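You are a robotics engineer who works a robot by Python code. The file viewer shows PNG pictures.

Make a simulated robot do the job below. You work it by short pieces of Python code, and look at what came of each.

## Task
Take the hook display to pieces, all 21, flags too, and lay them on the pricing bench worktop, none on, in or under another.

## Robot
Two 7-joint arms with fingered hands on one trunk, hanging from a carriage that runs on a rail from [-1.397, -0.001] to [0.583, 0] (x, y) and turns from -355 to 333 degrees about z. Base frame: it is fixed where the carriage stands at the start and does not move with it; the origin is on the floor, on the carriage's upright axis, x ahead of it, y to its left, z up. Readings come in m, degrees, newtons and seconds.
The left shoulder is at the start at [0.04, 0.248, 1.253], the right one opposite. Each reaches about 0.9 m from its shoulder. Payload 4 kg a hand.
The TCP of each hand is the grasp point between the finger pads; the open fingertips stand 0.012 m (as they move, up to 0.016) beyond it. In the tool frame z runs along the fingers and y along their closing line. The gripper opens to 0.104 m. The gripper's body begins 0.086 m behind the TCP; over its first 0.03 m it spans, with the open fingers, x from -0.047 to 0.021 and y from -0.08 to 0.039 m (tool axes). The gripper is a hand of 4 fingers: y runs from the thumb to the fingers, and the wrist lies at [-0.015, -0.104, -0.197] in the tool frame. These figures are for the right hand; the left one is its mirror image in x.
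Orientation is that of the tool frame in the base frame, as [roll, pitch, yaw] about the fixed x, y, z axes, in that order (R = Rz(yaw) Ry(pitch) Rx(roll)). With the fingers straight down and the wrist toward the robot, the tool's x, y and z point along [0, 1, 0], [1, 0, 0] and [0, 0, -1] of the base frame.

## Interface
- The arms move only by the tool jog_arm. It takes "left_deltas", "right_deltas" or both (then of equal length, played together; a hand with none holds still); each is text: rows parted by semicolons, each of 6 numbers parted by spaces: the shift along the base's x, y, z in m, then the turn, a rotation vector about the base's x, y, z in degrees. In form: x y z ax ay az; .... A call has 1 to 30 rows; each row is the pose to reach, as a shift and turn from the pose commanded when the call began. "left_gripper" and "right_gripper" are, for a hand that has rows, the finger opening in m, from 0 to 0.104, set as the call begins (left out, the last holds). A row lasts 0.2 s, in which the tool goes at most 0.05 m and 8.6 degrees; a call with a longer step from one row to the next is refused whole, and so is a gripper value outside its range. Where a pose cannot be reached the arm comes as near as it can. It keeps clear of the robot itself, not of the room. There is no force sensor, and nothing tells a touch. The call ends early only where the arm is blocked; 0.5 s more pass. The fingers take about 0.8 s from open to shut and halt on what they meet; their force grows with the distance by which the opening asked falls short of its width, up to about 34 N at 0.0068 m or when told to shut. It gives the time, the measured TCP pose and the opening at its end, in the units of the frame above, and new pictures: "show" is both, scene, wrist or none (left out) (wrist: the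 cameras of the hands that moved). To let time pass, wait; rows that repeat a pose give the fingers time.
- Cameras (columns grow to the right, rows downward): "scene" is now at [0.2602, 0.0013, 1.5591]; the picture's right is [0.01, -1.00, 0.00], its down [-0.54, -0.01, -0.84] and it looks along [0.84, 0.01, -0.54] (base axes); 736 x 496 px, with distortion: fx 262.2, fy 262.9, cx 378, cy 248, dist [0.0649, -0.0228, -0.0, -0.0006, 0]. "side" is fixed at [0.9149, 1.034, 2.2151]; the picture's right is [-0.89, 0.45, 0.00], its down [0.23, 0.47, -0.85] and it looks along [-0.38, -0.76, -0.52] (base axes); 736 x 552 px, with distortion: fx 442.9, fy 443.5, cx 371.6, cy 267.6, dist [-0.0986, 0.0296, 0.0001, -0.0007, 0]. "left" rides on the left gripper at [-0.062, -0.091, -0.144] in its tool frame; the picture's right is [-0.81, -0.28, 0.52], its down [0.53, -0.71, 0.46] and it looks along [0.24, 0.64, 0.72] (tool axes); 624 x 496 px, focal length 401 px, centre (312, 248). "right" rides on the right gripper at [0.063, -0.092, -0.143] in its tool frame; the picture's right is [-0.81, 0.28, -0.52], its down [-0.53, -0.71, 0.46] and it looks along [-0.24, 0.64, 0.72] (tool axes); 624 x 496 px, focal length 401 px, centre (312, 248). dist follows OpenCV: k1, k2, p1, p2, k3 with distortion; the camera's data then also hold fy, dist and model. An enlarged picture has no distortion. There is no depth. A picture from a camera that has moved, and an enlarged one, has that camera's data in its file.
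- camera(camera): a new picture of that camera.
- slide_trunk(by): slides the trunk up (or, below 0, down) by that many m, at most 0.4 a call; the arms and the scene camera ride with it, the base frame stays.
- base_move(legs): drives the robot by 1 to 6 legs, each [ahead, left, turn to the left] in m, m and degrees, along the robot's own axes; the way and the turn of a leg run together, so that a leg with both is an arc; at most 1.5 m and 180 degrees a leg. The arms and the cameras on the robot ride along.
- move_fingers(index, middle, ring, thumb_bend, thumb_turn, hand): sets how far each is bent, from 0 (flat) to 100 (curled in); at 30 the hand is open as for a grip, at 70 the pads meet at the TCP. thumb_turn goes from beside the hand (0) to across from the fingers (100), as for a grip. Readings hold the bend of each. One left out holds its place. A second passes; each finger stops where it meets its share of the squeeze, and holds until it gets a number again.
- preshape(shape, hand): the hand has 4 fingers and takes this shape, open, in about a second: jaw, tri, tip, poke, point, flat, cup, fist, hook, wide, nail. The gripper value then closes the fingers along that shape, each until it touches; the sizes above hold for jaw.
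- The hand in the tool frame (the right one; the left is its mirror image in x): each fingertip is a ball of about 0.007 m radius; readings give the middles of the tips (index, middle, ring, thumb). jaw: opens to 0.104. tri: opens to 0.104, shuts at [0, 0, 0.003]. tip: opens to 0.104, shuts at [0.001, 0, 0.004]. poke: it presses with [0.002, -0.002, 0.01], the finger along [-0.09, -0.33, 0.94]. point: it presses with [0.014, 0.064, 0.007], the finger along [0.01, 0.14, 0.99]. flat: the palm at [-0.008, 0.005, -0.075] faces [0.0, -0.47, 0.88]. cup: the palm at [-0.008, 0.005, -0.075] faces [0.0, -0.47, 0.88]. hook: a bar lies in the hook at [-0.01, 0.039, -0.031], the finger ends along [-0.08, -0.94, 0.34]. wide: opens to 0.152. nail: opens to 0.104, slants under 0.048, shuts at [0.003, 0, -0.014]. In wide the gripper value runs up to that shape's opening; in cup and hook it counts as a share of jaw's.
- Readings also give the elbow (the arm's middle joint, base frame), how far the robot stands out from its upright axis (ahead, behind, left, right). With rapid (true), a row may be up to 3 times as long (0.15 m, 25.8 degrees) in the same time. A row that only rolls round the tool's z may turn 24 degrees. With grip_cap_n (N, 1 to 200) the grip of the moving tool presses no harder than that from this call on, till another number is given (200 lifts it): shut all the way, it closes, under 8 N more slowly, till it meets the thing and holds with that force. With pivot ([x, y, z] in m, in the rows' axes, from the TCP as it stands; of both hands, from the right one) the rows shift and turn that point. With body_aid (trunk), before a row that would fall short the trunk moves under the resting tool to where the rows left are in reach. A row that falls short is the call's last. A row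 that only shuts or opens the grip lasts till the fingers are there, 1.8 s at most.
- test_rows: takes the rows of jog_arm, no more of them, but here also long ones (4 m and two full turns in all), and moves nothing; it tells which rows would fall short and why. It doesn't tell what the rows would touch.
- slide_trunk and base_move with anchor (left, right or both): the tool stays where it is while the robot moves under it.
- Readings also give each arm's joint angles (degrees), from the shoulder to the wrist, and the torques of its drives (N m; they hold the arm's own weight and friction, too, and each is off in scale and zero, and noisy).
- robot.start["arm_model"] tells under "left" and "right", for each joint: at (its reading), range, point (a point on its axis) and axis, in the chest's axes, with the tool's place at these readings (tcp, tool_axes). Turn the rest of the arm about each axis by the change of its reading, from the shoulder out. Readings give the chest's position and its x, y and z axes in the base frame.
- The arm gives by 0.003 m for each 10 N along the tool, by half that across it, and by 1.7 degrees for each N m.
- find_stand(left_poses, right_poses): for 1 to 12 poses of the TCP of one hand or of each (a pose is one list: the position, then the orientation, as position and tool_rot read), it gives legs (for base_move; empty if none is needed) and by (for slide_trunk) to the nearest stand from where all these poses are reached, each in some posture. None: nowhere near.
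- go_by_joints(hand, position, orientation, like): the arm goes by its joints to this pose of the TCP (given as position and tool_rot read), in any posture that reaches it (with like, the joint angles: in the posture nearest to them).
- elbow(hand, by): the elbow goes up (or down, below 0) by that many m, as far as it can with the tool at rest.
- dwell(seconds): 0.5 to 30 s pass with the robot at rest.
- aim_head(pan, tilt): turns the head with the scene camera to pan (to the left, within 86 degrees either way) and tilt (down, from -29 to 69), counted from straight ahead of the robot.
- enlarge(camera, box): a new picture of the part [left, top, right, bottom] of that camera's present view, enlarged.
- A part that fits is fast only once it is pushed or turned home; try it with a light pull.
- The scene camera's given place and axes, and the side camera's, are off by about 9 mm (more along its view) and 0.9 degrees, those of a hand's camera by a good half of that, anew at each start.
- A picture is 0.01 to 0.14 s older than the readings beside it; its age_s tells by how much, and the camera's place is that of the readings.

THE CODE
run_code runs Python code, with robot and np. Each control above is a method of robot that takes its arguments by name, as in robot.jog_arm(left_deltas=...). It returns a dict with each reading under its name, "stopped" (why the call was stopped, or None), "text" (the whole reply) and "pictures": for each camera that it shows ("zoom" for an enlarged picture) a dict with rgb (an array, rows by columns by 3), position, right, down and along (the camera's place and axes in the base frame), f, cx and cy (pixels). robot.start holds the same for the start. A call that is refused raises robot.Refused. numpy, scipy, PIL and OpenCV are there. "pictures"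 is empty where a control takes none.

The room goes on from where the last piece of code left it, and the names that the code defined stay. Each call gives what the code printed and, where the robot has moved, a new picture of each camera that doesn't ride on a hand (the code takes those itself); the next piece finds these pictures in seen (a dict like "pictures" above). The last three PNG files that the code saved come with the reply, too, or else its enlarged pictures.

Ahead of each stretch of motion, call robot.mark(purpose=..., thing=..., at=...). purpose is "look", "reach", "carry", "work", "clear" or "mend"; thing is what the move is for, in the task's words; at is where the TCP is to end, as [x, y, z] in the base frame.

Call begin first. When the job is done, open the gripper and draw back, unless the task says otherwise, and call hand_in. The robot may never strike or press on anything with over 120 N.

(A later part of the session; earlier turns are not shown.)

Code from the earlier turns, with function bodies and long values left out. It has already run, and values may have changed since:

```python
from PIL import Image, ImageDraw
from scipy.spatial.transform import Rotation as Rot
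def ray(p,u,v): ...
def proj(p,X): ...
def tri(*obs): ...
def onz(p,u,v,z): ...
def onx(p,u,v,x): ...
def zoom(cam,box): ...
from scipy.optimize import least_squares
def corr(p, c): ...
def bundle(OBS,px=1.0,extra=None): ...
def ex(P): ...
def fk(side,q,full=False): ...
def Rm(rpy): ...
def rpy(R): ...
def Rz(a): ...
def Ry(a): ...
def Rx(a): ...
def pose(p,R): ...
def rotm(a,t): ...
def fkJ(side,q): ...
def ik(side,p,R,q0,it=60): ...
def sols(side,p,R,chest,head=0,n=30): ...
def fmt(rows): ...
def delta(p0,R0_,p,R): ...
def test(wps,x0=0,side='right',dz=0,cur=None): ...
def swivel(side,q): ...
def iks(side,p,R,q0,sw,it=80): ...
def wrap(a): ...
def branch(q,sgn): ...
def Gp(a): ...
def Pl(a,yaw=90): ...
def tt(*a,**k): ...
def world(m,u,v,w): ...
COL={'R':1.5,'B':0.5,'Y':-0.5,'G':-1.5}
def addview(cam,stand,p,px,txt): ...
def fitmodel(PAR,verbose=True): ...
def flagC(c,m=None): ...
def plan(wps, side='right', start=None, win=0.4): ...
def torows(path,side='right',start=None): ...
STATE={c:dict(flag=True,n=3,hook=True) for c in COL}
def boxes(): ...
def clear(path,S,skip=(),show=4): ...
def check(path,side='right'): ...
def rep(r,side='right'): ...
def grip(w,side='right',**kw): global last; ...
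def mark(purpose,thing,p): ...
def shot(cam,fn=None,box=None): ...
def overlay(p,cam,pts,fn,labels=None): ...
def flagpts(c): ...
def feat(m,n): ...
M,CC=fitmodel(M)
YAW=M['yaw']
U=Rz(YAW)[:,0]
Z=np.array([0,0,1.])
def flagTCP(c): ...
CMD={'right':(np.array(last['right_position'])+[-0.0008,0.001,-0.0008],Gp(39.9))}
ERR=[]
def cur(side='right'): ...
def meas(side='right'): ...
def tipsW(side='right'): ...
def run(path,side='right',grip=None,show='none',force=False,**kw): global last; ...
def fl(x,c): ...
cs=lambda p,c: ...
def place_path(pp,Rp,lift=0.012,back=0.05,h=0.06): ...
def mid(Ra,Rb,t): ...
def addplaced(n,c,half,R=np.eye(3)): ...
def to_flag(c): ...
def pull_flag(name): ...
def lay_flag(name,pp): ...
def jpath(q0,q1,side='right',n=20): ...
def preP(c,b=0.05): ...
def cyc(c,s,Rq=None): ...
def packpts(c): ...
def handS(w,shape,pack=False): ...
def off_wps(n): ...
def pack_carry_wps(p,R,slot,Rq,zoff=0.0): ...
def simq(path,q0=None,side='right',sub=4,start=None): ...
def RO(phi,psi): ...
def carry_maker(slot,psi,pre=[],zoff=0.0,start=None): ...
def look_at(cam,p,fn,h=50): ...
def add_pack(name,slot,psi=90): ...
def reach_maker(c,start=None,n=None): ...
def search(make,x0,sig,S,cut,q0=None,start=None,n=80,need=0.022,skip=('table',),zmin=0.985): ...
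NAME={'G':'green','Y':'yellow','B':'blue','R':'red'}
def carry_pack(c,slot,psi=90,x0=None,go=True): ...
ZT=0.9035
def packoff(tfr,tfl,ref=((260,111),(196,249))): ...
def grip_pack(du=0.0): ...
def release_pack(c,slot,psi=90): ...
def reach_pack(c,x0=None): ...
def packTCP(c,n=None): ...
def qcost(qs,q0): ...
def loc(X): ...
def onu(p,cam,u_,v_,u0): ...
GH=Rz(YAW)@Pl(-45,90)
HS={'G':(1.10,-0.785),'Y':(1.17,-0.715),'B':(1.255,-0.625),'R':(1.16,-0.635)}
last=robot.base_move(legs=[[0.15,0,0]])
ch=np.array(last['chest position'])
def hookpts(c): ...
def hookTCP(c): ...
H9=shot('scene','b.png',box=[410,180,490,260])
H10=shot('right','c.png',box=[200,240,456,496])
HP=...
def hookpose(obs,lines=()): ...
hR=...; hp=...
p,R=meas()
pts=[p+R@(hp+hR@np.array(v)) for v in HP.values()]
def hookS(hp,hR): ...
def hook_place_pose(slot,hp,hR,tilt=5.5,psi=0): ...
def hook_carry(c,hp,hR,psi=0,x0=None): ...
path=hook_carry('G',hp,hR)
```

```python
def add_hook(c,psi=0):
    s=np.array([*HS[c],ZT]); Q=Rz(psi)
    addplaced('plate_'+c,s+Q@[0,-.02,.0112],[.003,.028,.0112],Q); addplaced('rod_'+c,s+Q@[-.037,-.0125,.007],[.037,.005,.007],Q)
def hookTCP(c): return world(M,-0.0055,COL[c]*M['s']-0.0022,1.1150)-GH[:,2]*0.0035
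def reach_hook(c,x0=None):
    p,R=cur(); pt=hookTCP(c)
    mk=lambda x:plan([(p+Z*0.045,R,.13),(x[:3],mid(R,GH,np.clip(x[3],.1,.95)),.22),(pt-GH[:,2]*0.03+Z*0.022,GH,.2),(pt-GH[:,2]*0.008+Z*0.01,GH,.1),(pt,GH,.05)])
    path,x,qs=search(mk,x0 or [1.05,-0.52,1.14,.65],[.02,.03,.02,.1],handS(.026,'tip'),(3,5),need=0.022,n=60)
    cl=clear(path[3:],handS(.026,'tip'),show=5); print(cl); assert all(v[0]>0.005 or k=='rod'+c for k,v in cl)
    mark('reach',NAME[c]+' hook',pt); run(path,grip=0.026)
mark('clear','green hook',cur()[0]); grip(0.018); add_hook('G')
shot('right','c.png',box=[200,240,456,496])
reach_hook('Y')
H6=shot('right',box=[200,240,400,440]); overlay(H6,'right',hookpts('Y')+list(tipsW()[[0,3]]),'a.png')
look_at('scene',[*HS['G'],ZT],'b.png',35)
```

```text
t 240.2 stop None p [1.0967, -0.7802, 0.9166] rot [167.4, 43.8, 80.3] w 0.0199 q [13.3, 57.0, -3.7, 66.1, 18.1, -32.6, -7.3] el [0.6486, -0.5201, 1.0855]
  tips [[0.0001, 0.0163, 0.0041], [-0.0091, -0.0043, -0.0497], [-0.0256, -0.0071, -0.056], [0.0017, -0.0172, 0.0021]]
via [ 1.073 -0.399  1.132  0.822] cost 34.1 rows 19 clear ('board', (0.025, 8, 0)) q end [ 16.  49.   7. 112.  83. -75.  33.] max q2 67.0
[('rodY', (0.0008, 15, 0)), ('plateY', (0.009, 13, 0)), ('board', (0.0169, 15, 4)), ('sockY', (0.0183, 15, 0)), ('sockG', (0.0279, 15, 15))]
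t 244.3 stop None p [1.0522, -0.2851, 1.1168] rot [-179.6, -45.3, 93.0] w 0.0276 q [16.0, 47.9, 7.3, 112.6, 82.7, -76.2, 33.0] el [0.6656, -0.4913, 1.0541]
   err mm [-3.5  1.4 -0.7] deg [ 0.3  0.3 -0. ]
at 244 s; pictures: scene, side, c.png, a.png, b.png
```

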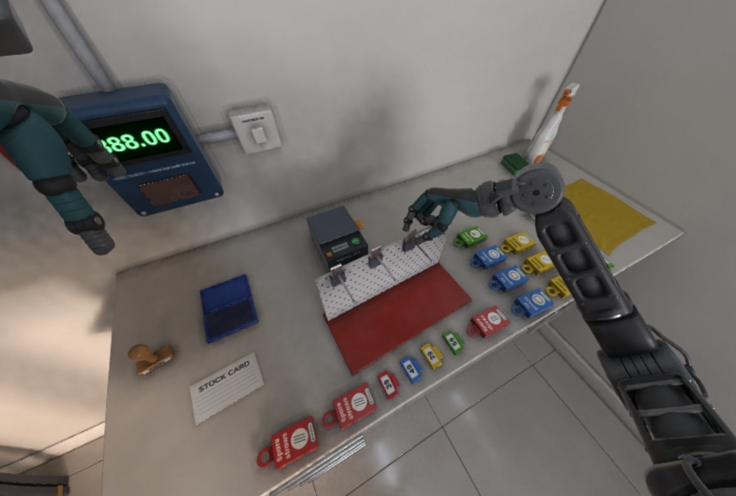

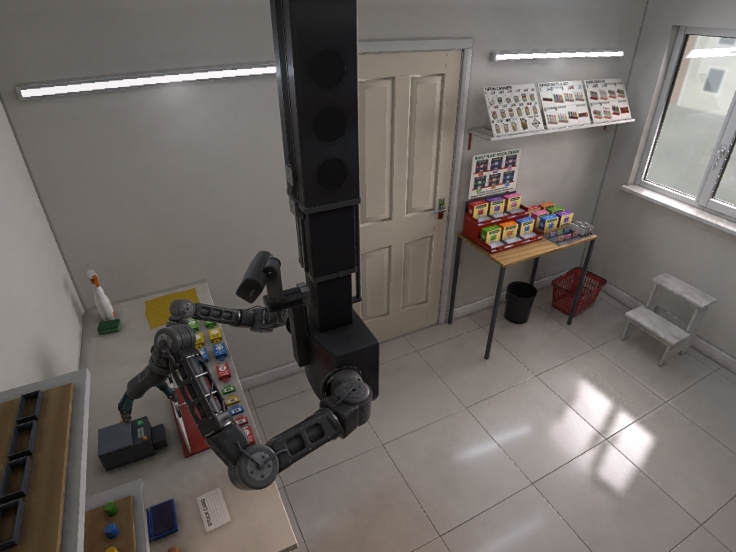

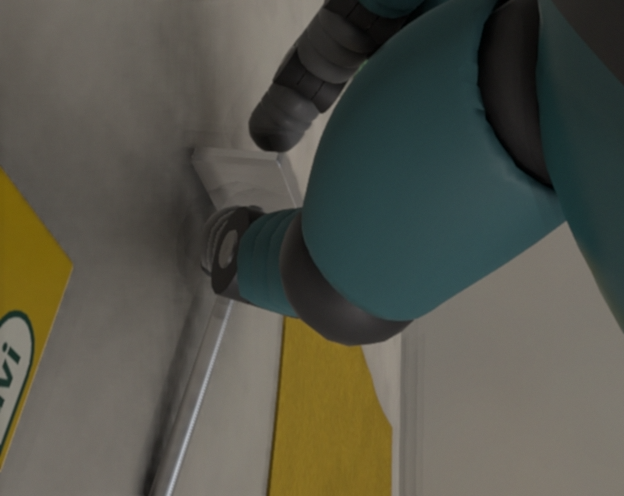

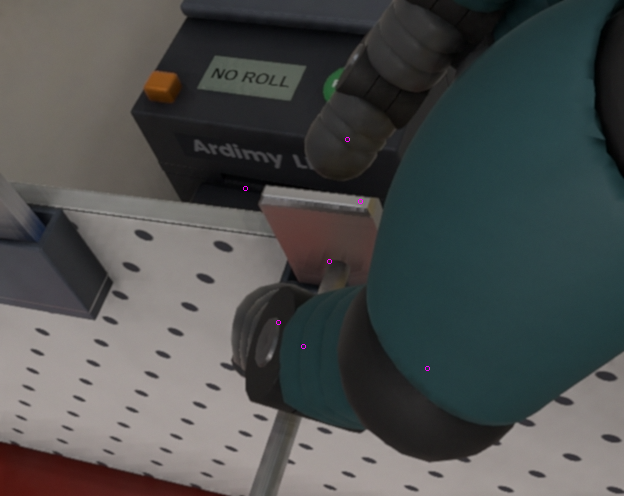

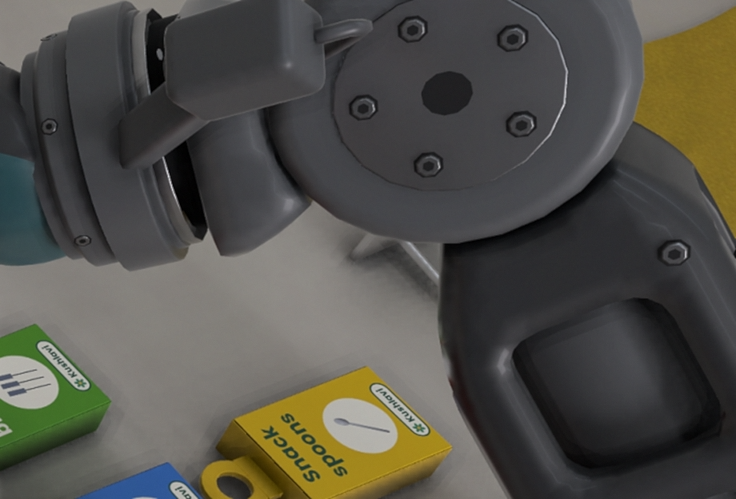

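```python
print(np.array(ERR[-5:])[:,:3]*1000)
bias=np.array(ERR[-5:])[:,:3].mean(0); CMD['right']=(CMD['right'][0]+bias,CMD['right'][1])
def hookTCP(c): return world(M,-0.0070,COL[c]*M['s']-0.0012,1.1143)-GH[:,2]*0.0035
def pull_hook(c,d=np.zeros(3)):
    p,R=cur(); p=p+d
    if np.linalg.norm(d)>0.001: run([(p,R)]*4,grip=0.0,grip_cap_n=15)
    else: grip(0.0,grip_cap_n=15)
    assert last['right_gripper_width']<0.008
    mark('work',NAME[c]+' hook',p+Z*0.038); run(plan([(p+Z*0.038,R,0.055)])); STATE[c]['hook']=False
    a=look_at('scene',p+Z*0.02-U*0.02,'b.png',40); b=shot('right','c.png',box=[200,240,456,496]); return a,b
H9,H10=pull_hook('Y',np.array([0.0018,0,0]))
```

```text
[[-1.956   2.0351 -0.3749]
 [-0.956   1.8351 -1.0749]
 [-1.156   1.1351 -1.2749]
 [-2.6842  1.3049 -0.0715]
 [-3.4734  1.4456 -0.6749]]
t 245.6 stop None p [1.0561, -0.285, 1.1183] rot [-179.7, -45.3, 93.1] w 0.0033 q [16.5, 47.9, 6.9, 112.3, 82.6, -76.1, 33.0] el [0.6674, -0.492, 1.0571]
   err mm [ 0.7 -0.   1.5] deg [ 0.3  0.2 -0. ]
t 247.2 stop None p [1.0557, -0.2849, 1.154] rot [-179.6, -45.3, 93.0] w 0.0023 q [22.3, 49.6, 5.6, 111.9, 84.2, -79.0, 36.4] el [0.6811, -0.496, 1.0729]
   err mm [ 0.3  0.1 -0.8] deg [ 0.3  0.3 -0. ]
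at 247 s; pictures: scene, side, b.png, c.png
```

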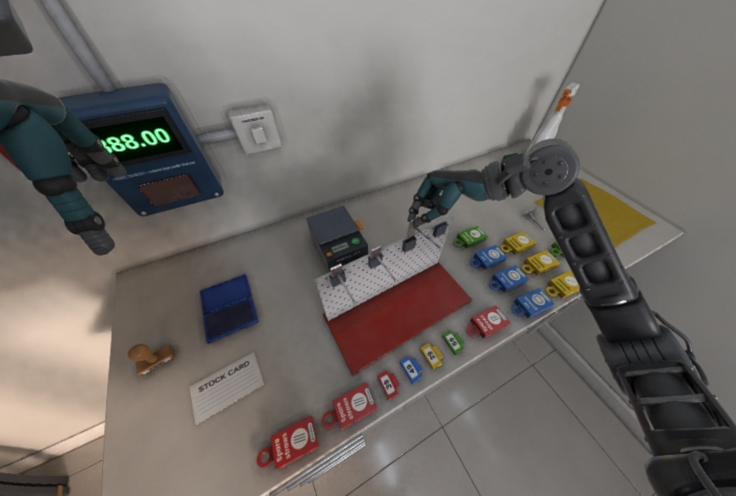

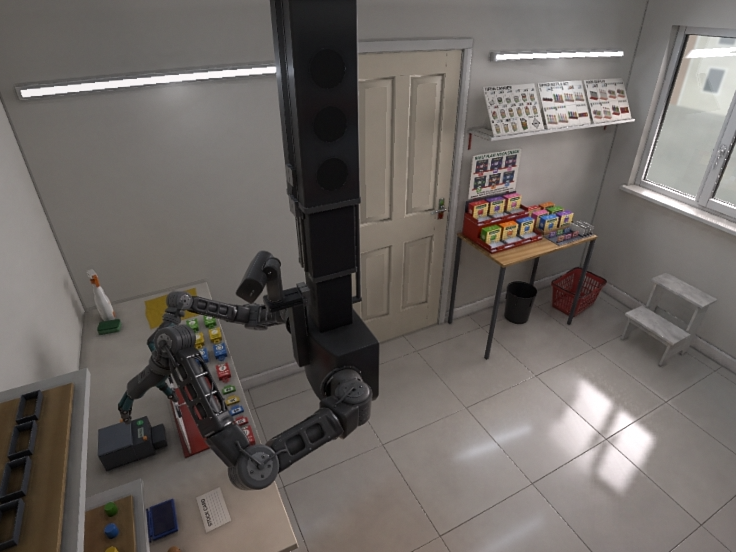

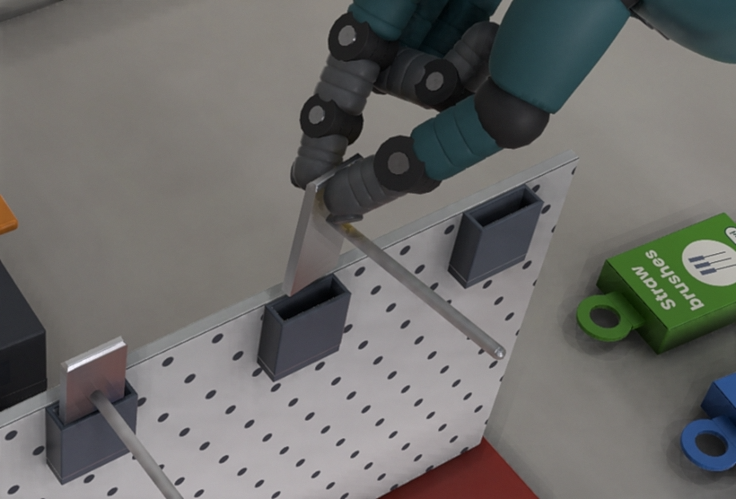

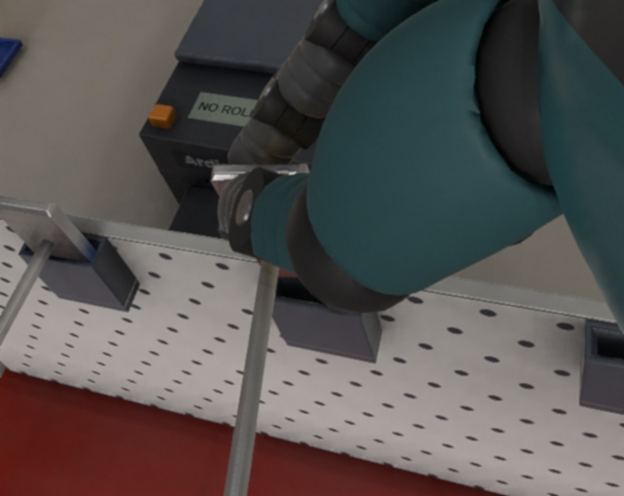

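```python
hp,hR=hookpose([(H9,'scene','TL',(315,182)),(H9,'scene','TR',(362,157)),(H9,'scene','BL',(291,296)),(H9,'scene','root',(340,225)),(H9,'scene','tip',(499,352)),(H10,'right','TL',(212,177))],[(H10,'right',(268,270)),(H10,'right',(236,492))])
def hook_place_pose(slot,hp,hR,tilt=5.0,psi=0):
    Rw=Rz(psi)@Ry(-tilt)@Rx(-90); Rt=Rw@hR.T
    low=min((Rw@np.array(v))[2] for v in [(s*.0015,.0112,w) for s in(1,-1) for w in(.0072,-.0475)])
    c=np.array([slot[0],slot[1],ZT-low-0.003]); return c-Rt@hp,Rt
HS['Y']=(1.185,-0.715)
path=hook_carry('Y',hp,hR,x0=[1.06,-0.48,1.14,.3]); print(path[-1][0],rpy(path[-1][1]))
print(clear(path[-1:],hookS(hp,hR)[:18],show=5))
```

```text
shift mm [-1.5 -0.6 -1.4] turn [-0.1 -1.8  8.4] res [-0.   1.9  1.5 -0.5  0.3  1.1 -2.9 -2.1  0.3  0.1  0.1 -1.1 -1.1  0.4]
via [ 1.107 -0.426  1.146  0.231] cost 32.3 rows 19 clear ('board', (0.0184, 2, 18)) q end [ 31.  50. -21.  59.   2. -34.  10.] max q2 62.0
[('table', (-0.0027, 18, 18)), ('G1', (0.0064, 18, 13)), ('board', (0.0165, 0, 19)), ('sockY', (0.0168, 0, 18)), ('sockG', (0.0225, 3, 18)), ('B3', (0.026, 18, 13)), ('Y3', (0.0473, 18, 13))] ok
[ 1.1862 -0.7112  0.914 ] [161.4369  43.0993  75.1923]
[('table', (-0.0011, 0, 0)), ('G1', (0.0064, 0, 13)), ('B3', (0.026, 0, 13)), ('Y3', (0.0473, 0, 13)), ('B2', (0.0843, 0, 12))]
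at 247 s; pictures: scene, side
```

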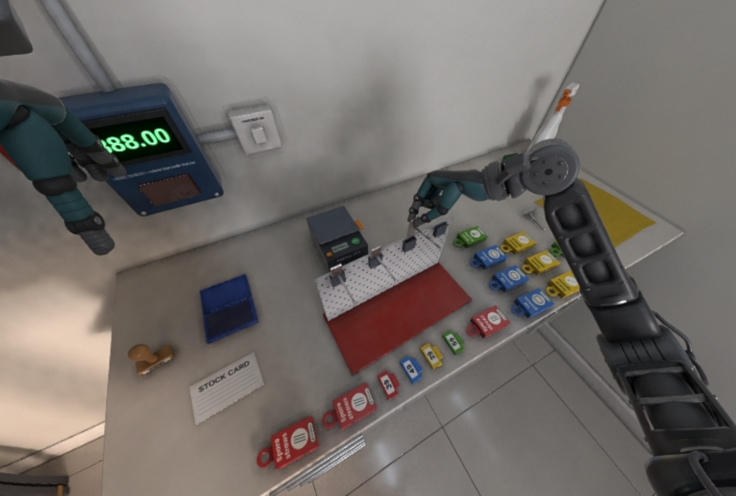

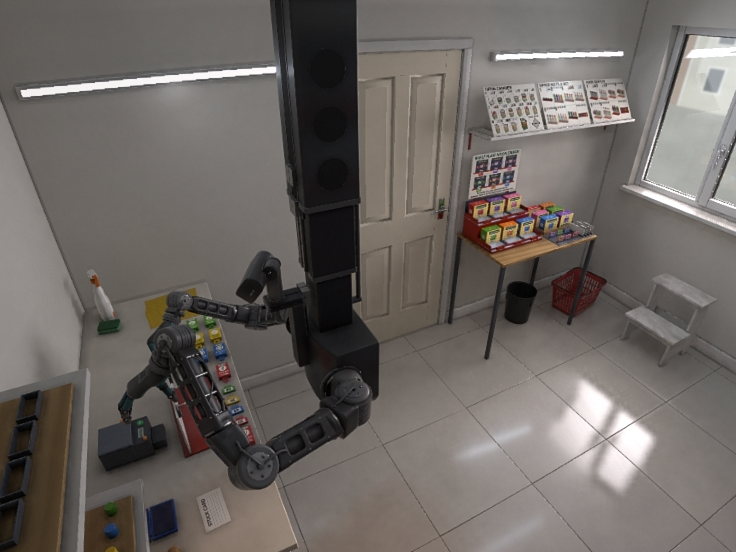

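```python
def hook_place_pose(slot,hp,hR,tilt=4.5,psi=0):
    Rw=Rz(psi)@Ry(-tilt)@Rx(-82); Rt=Rw@hR.T
    c=np.array([slot[0],slot[1],ZT+0.0113-0.0027]); return c-Rt@hp,Rt
path=hook_carry('Y',hp,hR,x0=[1.10,-0.43,1.146,.23]); print(path[-1][0],rpy(path[-1][1]))
cl=clear(path[-1:],hookS(hp,hR)[:18],show=4); print(cl); assert cl[1][1][0]>0.02
mark('carry','yellow hook',path[-1][0]); run(path)
shot('right','b.png',box=[200,240,456,496])
assert last['right_gripper_width']<0.008
mark('clear','yellow hook',cur()[0]); grip(0.016); add_hook('Y')
shot('right','c.png',box=[200,240,456,496])
```

```text
via [ 1.103 -0.375  1.145  0.211] cost 31.0 rows 18 clear ('board', (0.0185, 1, 18)) q end [ 33.  51. -21.  57.  17. -34.   1.] max q2 61.0
[('table', (-0.0084, 17, 18)), ('board', (0.0165, 0, 19)), ('sockY', (0.0168, 0, 18)), ('sockG', (0.0258, 3, 18)), ('G1', (0.0292, 17, 13)), ('B3', (0.0412, 17, 13)), ('plate_G', (0.0496, 14, 24))] ok
[ 1.1861 -0.7115  0.9148] [164.4687  35.4621  77.7798]
[('table', (-0.0004, 0, 0)), ('G1', (0.0292, 0, 13)), ('B3', (0.0412, 0, 13)), ('Y3', (0.0536, 0, 13))]
t 251.2 stop None p [1.1867, -0.7124, 0.9153] rot [164.8, 35.6, 77.8] w 0.0012 q [33.9, 50.5, -20.6, 56.7, 17.2, -35.0, 0.0] el [0.7215, -0.489, 1.092]
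   err mm [ 0.6 -0.9  0.5] deg [-0.1  0.3 -0.2]
t 252.5 stop None p [1.1875, -0.7112, 0.9154] rot [164.9, 35.4, 78.0] w 0.0219 q [34.0, 50.5, -20.6, 56.6, 17.3, -35.0, -0.1] el [0.7215, -0.489, 1.092]
  tips [[0.0021, 0.0144, 0.0044], [-0.0087, -0.0038, -0.05], [-0.0253, -0.0073, -0.0565], [-0.0012, -0.0194, 0.0037]]
at 253 s; pictures: scene, side, b.png, c.png
```

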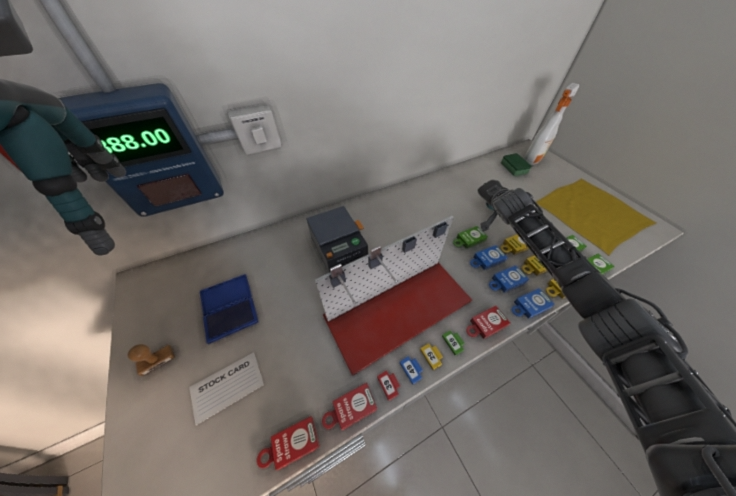

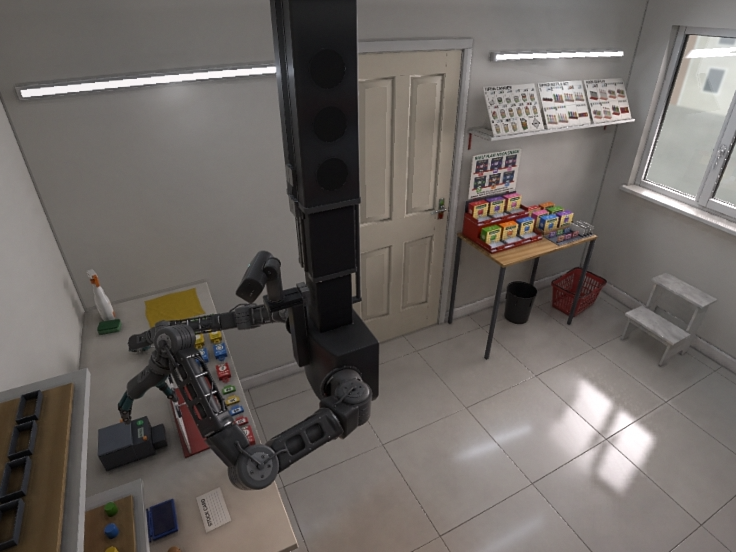

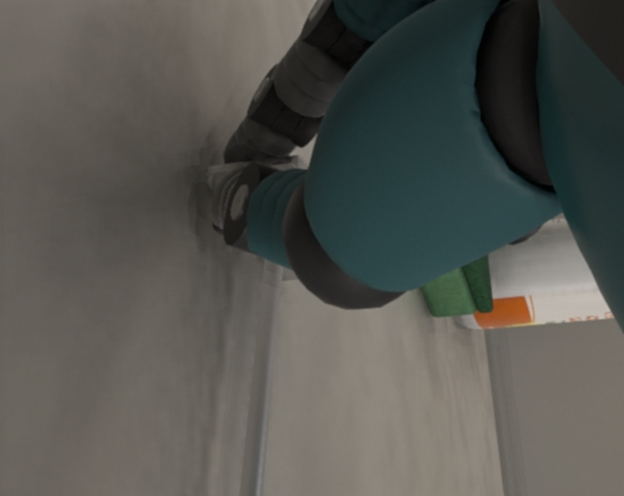

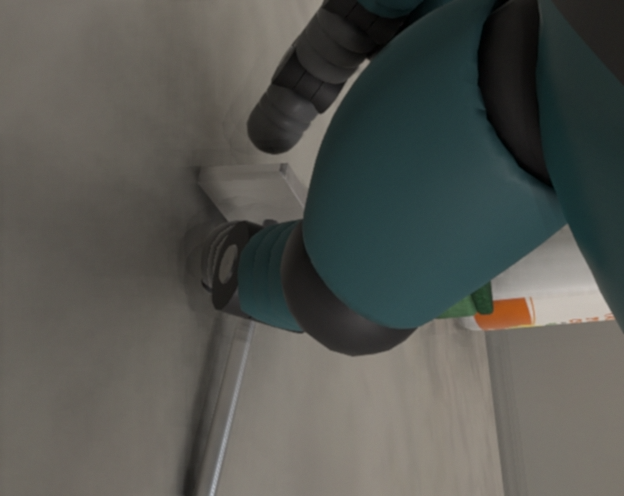

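```python
reach_hook('B',x0=[1.09,-0.38,1.14,.8])
H6=shot('right',box=[200,240,400,440]); overlay(H6,'right',hookpts('B')+list(tipsW()[[0,3]]),'a.png')
look_at('scene',[1.14,-0.74,ZT],'b.png',45); look_at('side',[1.14,-0.74,ZT],'c.png',35)
```

```text
via [ 1.124 -0.37   1.112  0.804] cost 34.2 rows 20 clear ('board', (0.0237, 7, 1)) q end [ 20.  44.  -3. 120.  73. -74.  44.] max q2 59.0
[('rodB', (0.0001, 16, 0)), ('plateB', (0.0091, 16, 14)), ('board', (0.0157, 16, 4)), ('sockB', (0.0186, 16, 0)), ('sockY', (0.0281, 16, 15))]
t 257.0 stop None p [1.0492, -0.199, 1.1174] rot [180.0, -45.0, 93.4] w 0.0269 q [20.8, 44.3, -3.5, 120.1, 72.8, -73.6, 44.5] el [0.6911, -0.4746, 1.0438]
   err mm [0.1 0.8 0.6] deg [ 0.  -0.   0.1]
at 257 s; pictures: scene, side, a.png, b.png, c.png
```

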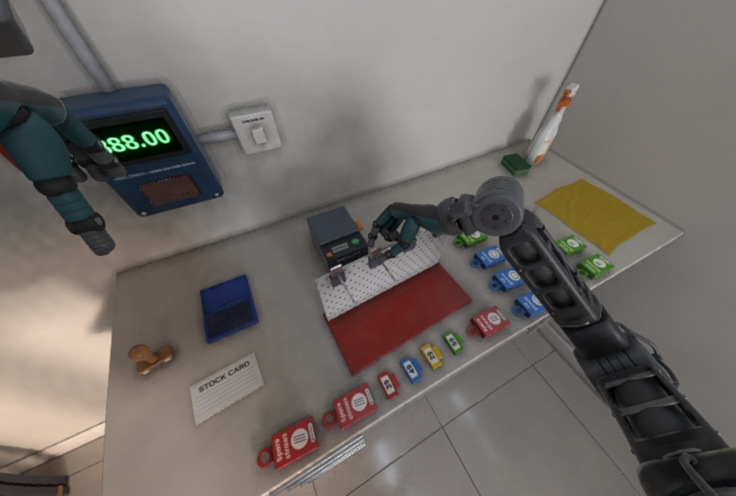

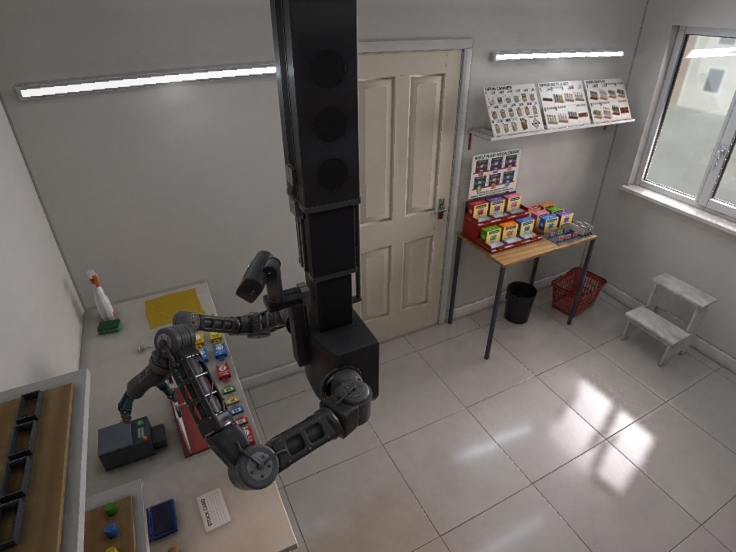

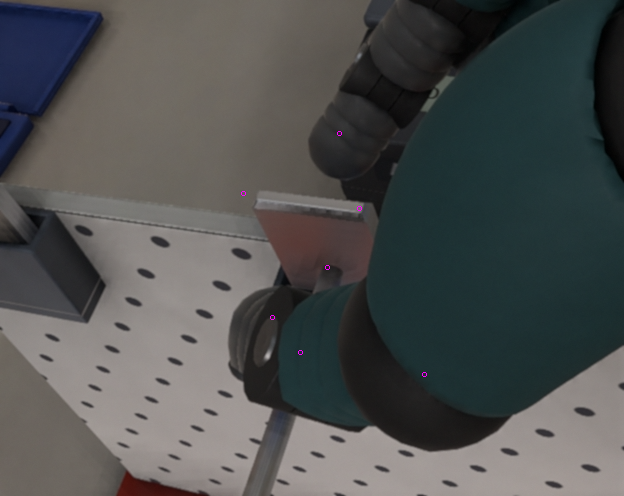

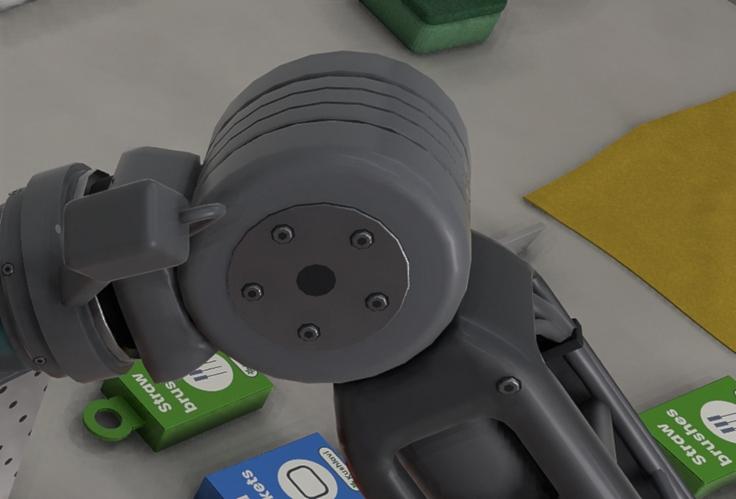

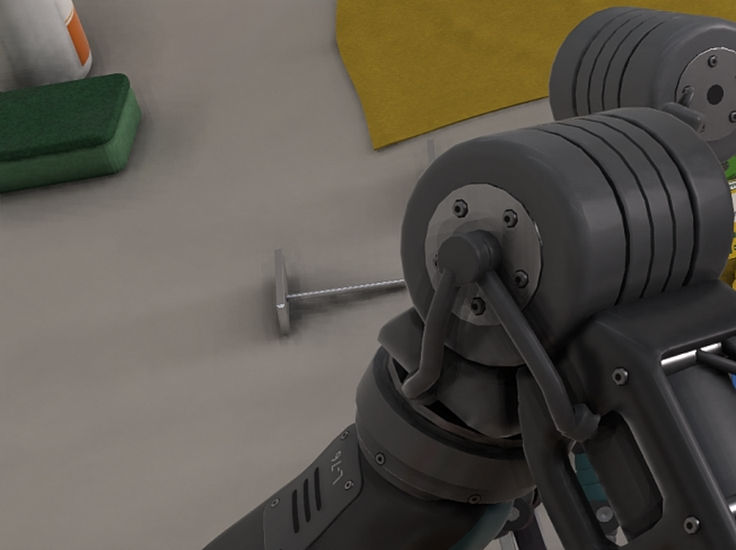

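```python
H9,H10=pull_hook('B')
```

```text
t 258.3 stop None p [1.0502, -0.201, 1.1172] rot [179.9, -44.8, 93.3] w 0.0003 q [20.8, 44.3, -3.5, 119.9, 72.8, -73.6, 44.5] el [0.6886, -0.4714, 1.0457]
  tips [[0.0005, 0.0075, 0.0048], [-0.0096, -0.003, -0.0469], [-0.025, -0.0063, -0.0566], [-0.0002, -0.0081, 0.0028]]
t 259.9 stop None p [1.0481, -0.2006, 1.156] rot [179.9, -44.7, 93.4] w 0.0003 q [26.8, 45.1, -4.0, 119.8, 74.9, -77.4, 47.6] el [0.7077, -0.4726, 1.0629]
   err mm [-1.  -0.8  1.2] deg [-0.3 -0.1  0. ]
at 260 s; pictures: scene, side, b.png, c.png
```

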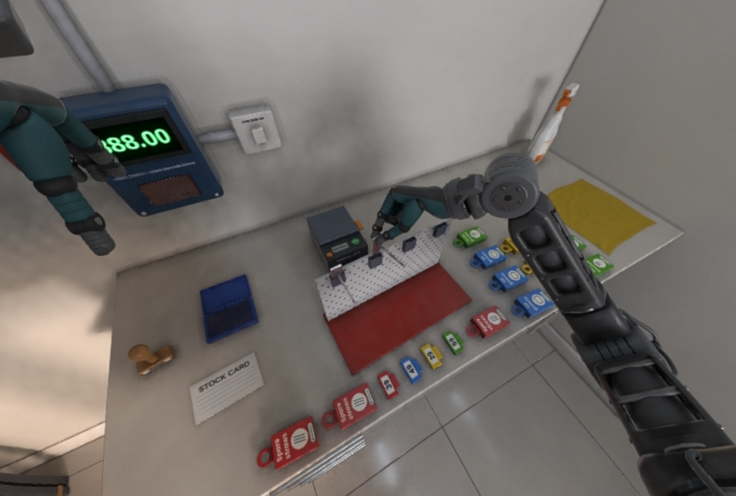

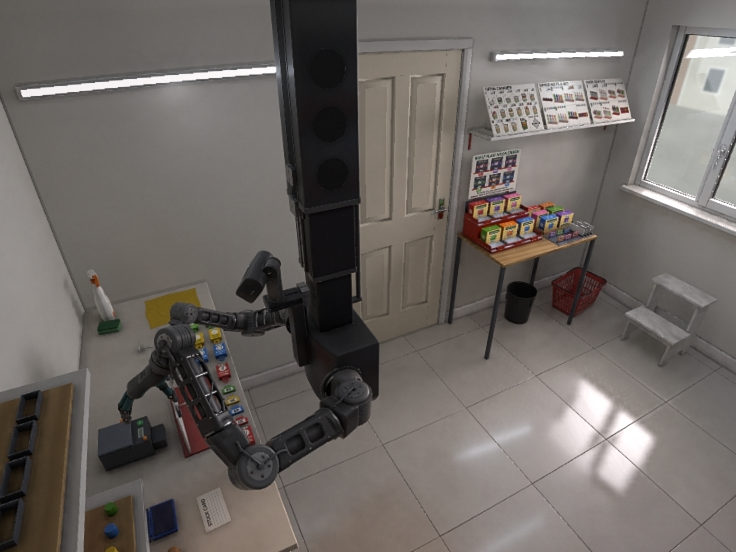

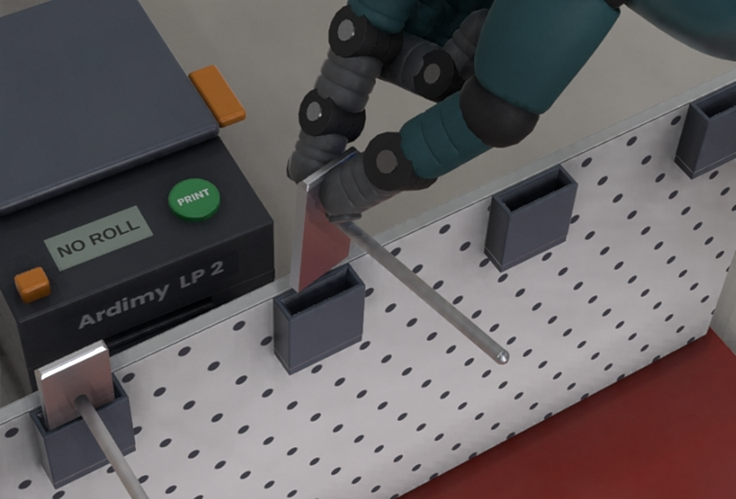

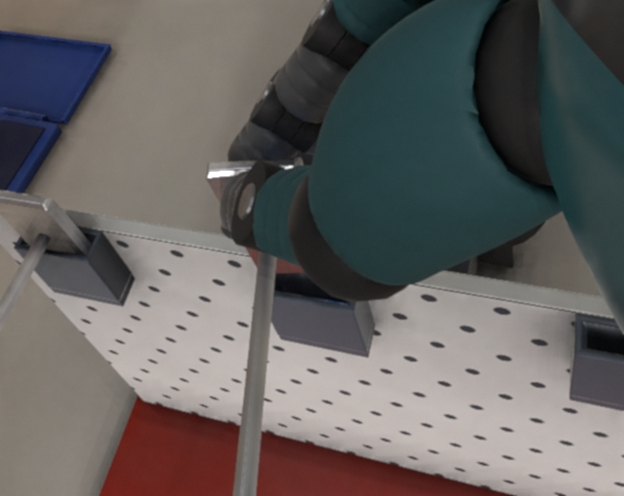

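```python
hp,hR=hookpose([(H9,'scene','TL',(308,187)),(H9,'scene','TR',(358,155)),(H9,'scene','BL',(299,292)),(H9,'scene','root',(338,222)),(H9,'scene','tip',(503,358)),(H10,'right','TL',(207,175))],[(H10,'right',(267,265)),(H10,'right',(245,492))])
def armclear(path):
    qs=simq(path); best=(9,)
    for i,q in enumerate(qs):
        pts=fkJ('right',q)[3]+ch; X=np.array([pts[3]+(pts[5]-pts[3])*t for t in np.linspace(0,1,12)])
        c=clear([(np.zeros(3),np.eye(3))],np.c_[X,np.full(12,.05)],show=1)[0]
        if c[1][0]<best[0]: best=(c[1][0],c[0],i)
    return best
HS['B']=(1.26,-0.632)
path=hook_carry('B',hp,hR,x0=[1.12,-0.36,1.15,.22]); print(path[-1][0],rpy(path[-1][1]),armclear(path))
print(clear(path[-1:],hookS(hp,hR)[:18],show=4))
```

```text
shift mm [-0.6  0.8 -2.9] turn [ 0.5 -2.2 11.5] res [-0.6  0.9  1.5 -1.3  0.5  1.6 -2.  -2.   0.1  0.7 -0.2 -0.3 -0.7  0. ]
via [ 1.151 -0.336  1.134  0.223] cost 32.8 rows 19 clear ('board', (0.0181, 5, 24)) q end [ 46.  42. -34.  50.   3. -37.  17.] max q2 53.0
[('table', (-0.0084, 18, 18)), ('board', (0.0148, 0, 19)), ('sockB', (0.0152, 0, 19)), ('sockG', (0.0214, 5, 24)), ('G1', (0.0331, 18, 13)), ('sockY', (0.0358, 2, 19)), ('plate_Y', (0.0616, 15, 24))] ok
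[ 1.2598 -0.6271  0.9162] [160.7913  35.252   74.7712] (0.0425, 'board', 18)
[('table', (0.0006, 0, 0)), ('G1', (0.0331, 0, 13)), ('board', (0.0546, 0, 12)), ('sockG', (0.0816, 0, 12))]
at 260 s; pictures: scene, side
```

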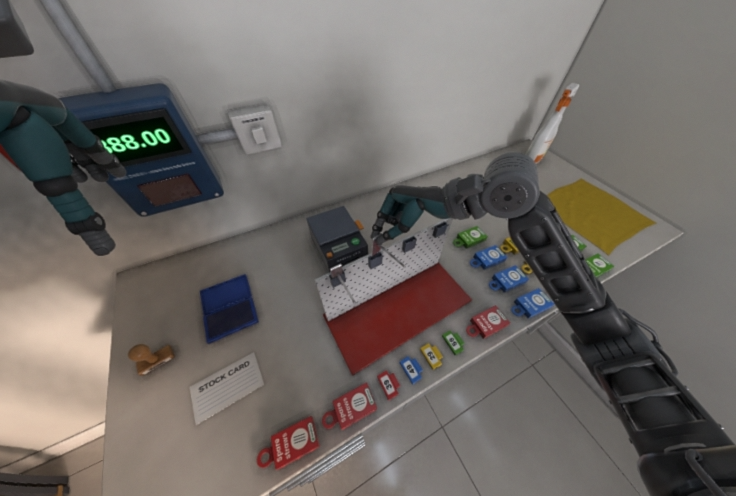

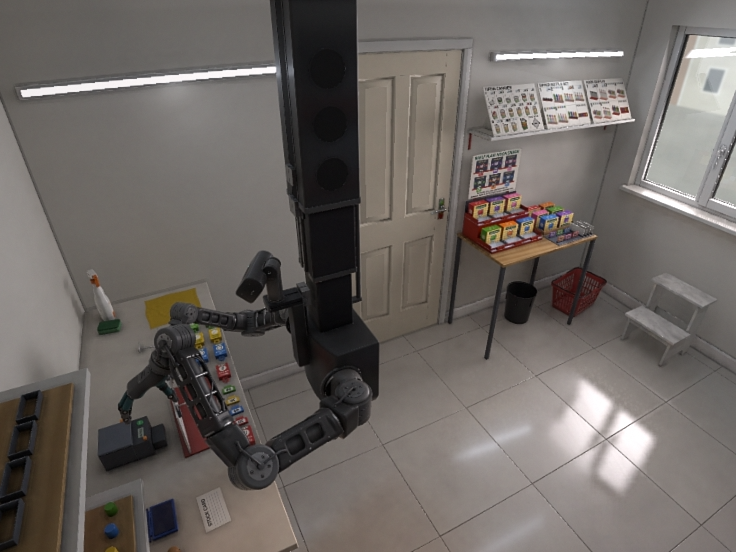

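```python
mark('carry','blue hook',path[-1][0]); run(path)
shot('right','b.png',box=[200,240,456,496])
assert last['right_gripper_width']<0.008
mark('clear','blue hook',cur()[0]); grip(0.015); add_hook('B')
shot('right','c.png',box=[200,240,456,496])
```

```text
t 264.2 stop None p [1.2616, -0.628, 0.9155] rot [161.2, 35.3, 74.7] w 0.0003 q [46.2, 40.7, -33.0, 49.2, 2.7, -37.1, 15.8] el [0.7821, -0.447, 1.0942]
   err mm [ 1.8 -0.9 -0.7] deg [ 0.   0.3 -0.3]
t 265.5 stop None p [1.2615, -0.628, 0.9157] rot [161.2, 35.3, 74.7] w 0.0146 q [46.2, 40.7, -33.0, 49.3, 2.8, -37.1, 15.7] el [0.7789, -0.4459, 1.0957]
  tips [[0.0011, 0.0148, 0.0037], [-0.0087, -0.0043, -0.0508], [-0.0254, -0.0074, -0.0567], [-0.0002, -0.0149, 0.0027]]
at 265 s; pictures: scene, side, b.png, c.png
```

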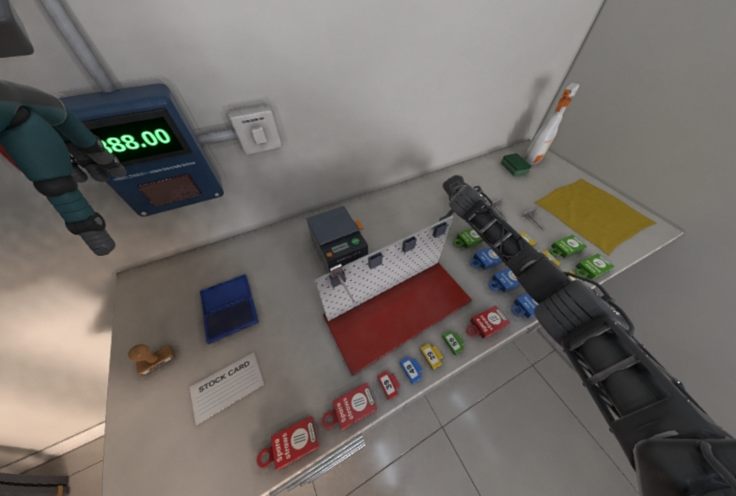

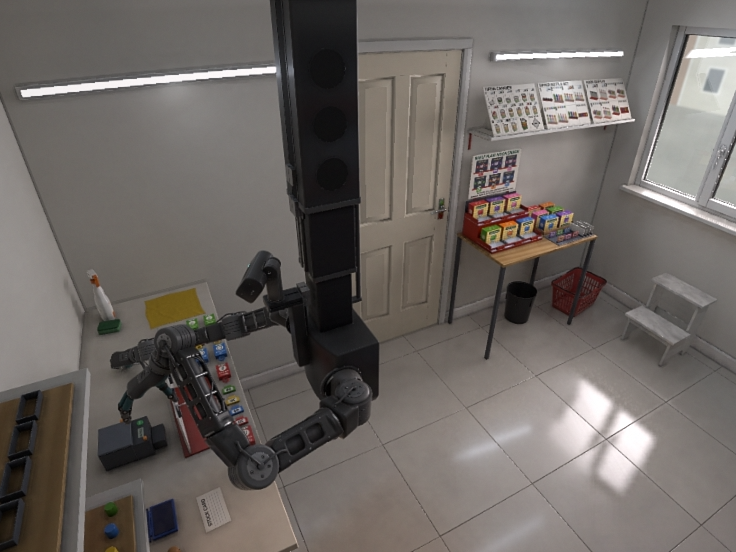

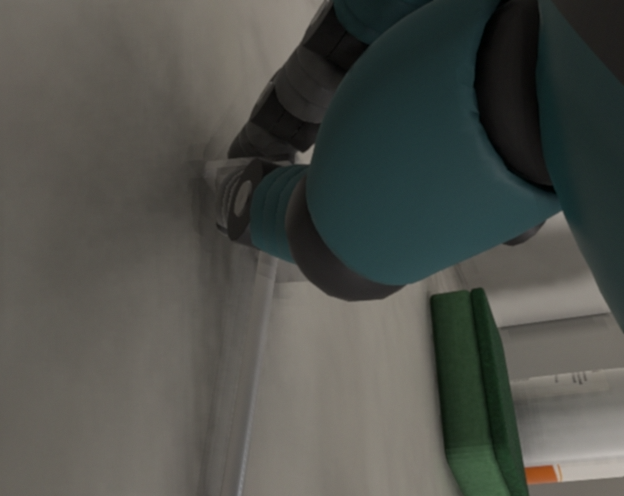

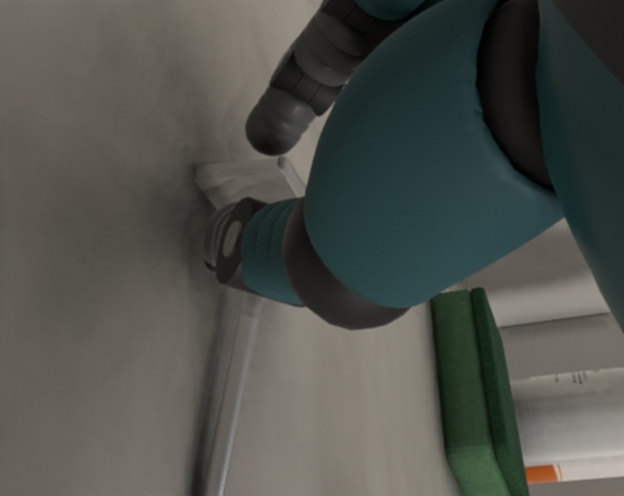

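```python
def hookTCP(c): return world(M,-0.0072,COL[c]*M['s']-0.0008,1.1133)-GH[:,2]*0.0035
def reach_hook(c,x0=None):
    p,R=cur(); pt=hookTCP(c)
    mk=lambda x:plan([(p+Z*0.045,R,.13),(x[:3],mid(R,GH,np.clip(x[3],.1,.95)),.22),(pt-GH[:,2]*0.03+Z*0.022,GH,.2),(pt-GH[:,2]*0.008+Z*0.01,GH,.1),(pt,GH,.05)])
    path,x,qs=search(mk,x0,[.02,.03,.02,.1],handS(.026,'tip'),(3,5),need=0.025,n=60)
    cl=clear(path[3:],handS(.026,'tip'),show=5); print(cl); assert all(v[0]>0.005 or k=='rod'+c for k,v in cl)
    a=armclear(path); print(a); assert a[0]>0.03
    mark('reach',NAME[c]+' hook',pt); run(path,grip=0.026)
reach_hook('R',x0=[1.13,-0.36,1.15,.75])
H6=shot('right',box=[200,240,400,440]); overlay(H6,'right',hookpts('R')+list(tipsW()[[0,3]]),'a.png')
HK=look_at('scene',[1.16,-0.70,ZT],'b.png',45); look_at('side',[1.18,-0.70,ZT],'c.png',35)
```

```text
via [ 1.166 -0.31   1.085  0.761] cost 36.0 rows 21 clear ('board', (0.0254, 2, 13)) q end [ 26.  36. -14. 124.  60. -76.  55.] max q2 50.0
[('rodR', (-0.0009, 17, 0)), ('plateR', (0.0087, 17, 14)), ('board', (0.0147, 17, 4)), ('sockR', (0.0177, 17, 4)), ('sockB', (0.0277, 17, 15))]
(0.0398, 'board', 3)
t 270.1 stop None p [1.0429, -0.1141, 1.1161] rot [-179.9, -45.1, 93.2] w 0.0247 q [27.1, 37.3, -15.3, 124.3, 60.6, -74.6, 55.7] el [0.722, -0.4361, 1.033]
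   err mm [-1.  -0.5  0.3] deg [ 0.1  0.1 -0.1]
at 270 s; pictures: scene, side, a.png, b.png, c.png
```

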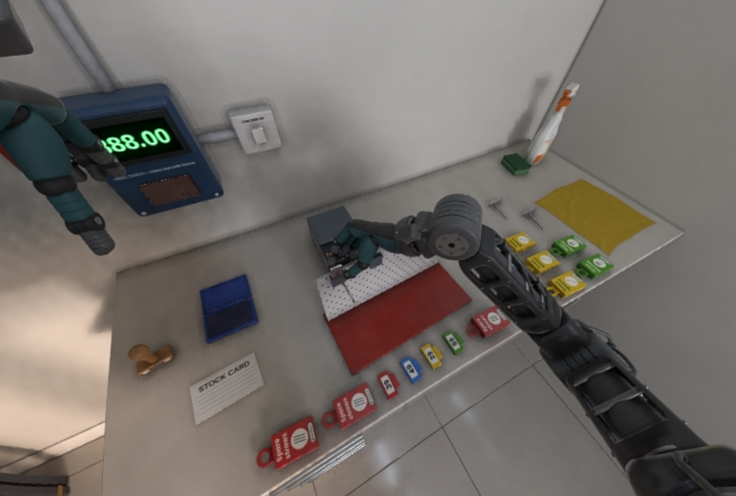

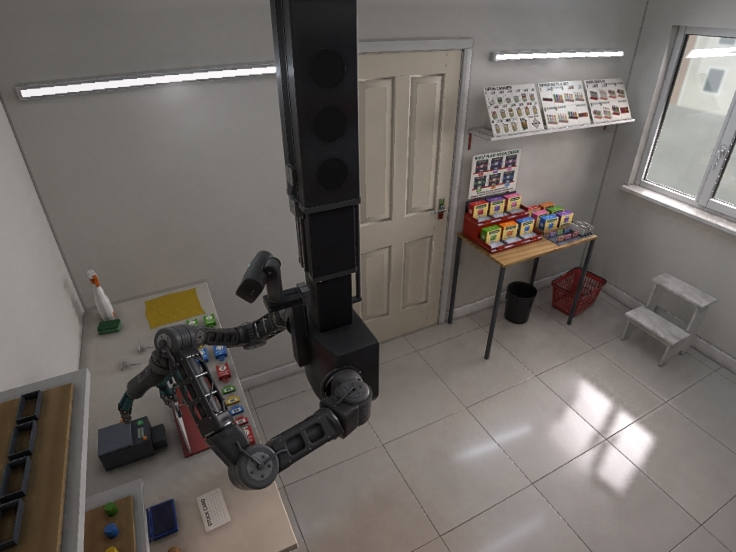

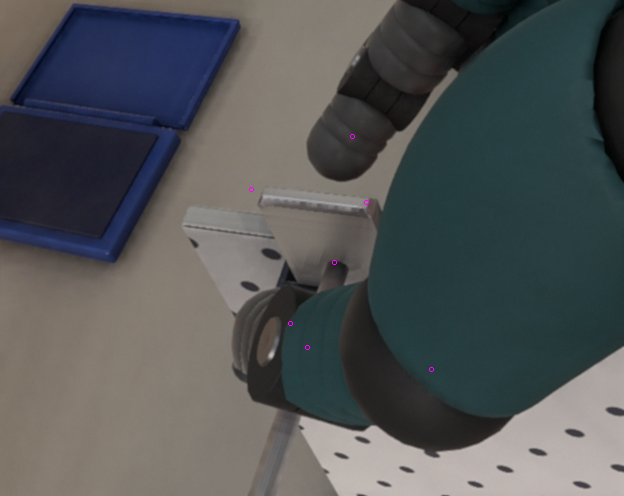

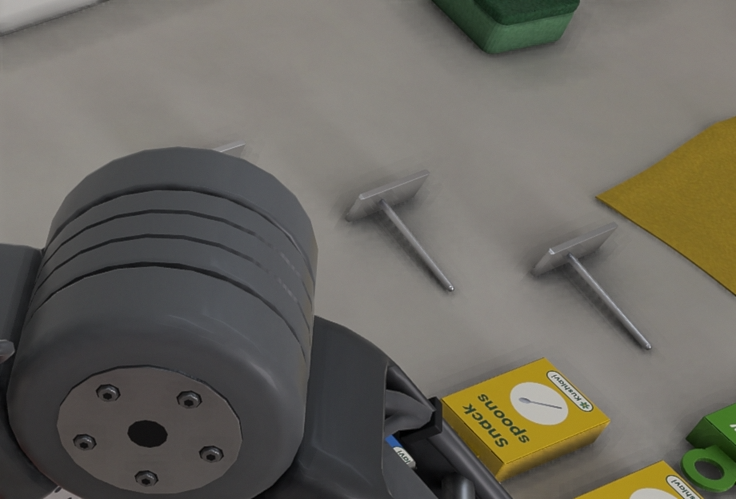

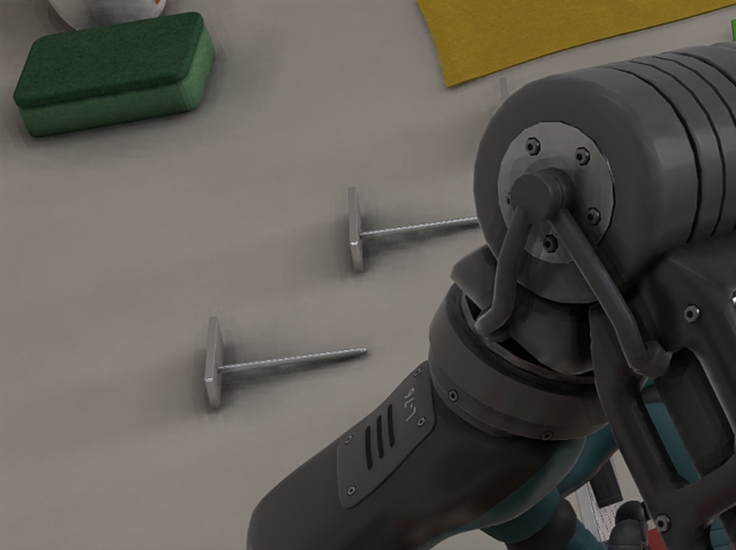

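```python
H9,H10=pull_hook('R')
```

```text
t 271.6 stop None p [1.0443, -0.114, 1.1166] rot [-179.9, -45.1, 93.1] w 0.0021 q [27.1, 37.3, -15.3, 124.2, 60.5, -74.5, 55.7] el [0.722, -0.4361, 1.033]
  tips [[0.0011, 0.0078, 0.0041], [-0.0078, -0.0033, -0.0496], [-0.0253, -0.0075, -0.0579], [0.0, -0.0046, 0.0023]]
t 273.2 stop None p [1.0436, -0.1138, 1.154] rot [-179.6, -45.0, 93.3] w 0.0002 q [33.2, 36.9, -15.2, 123.7, 63.2, -79.0, 58.0] el [0.7462, -0.436, 1.0459]
   err mm [-0.3 -0.2  0.2] deg [-0.   0.3  0.3]
at 273 s; pictures: scene, side, b.png, c.png
```

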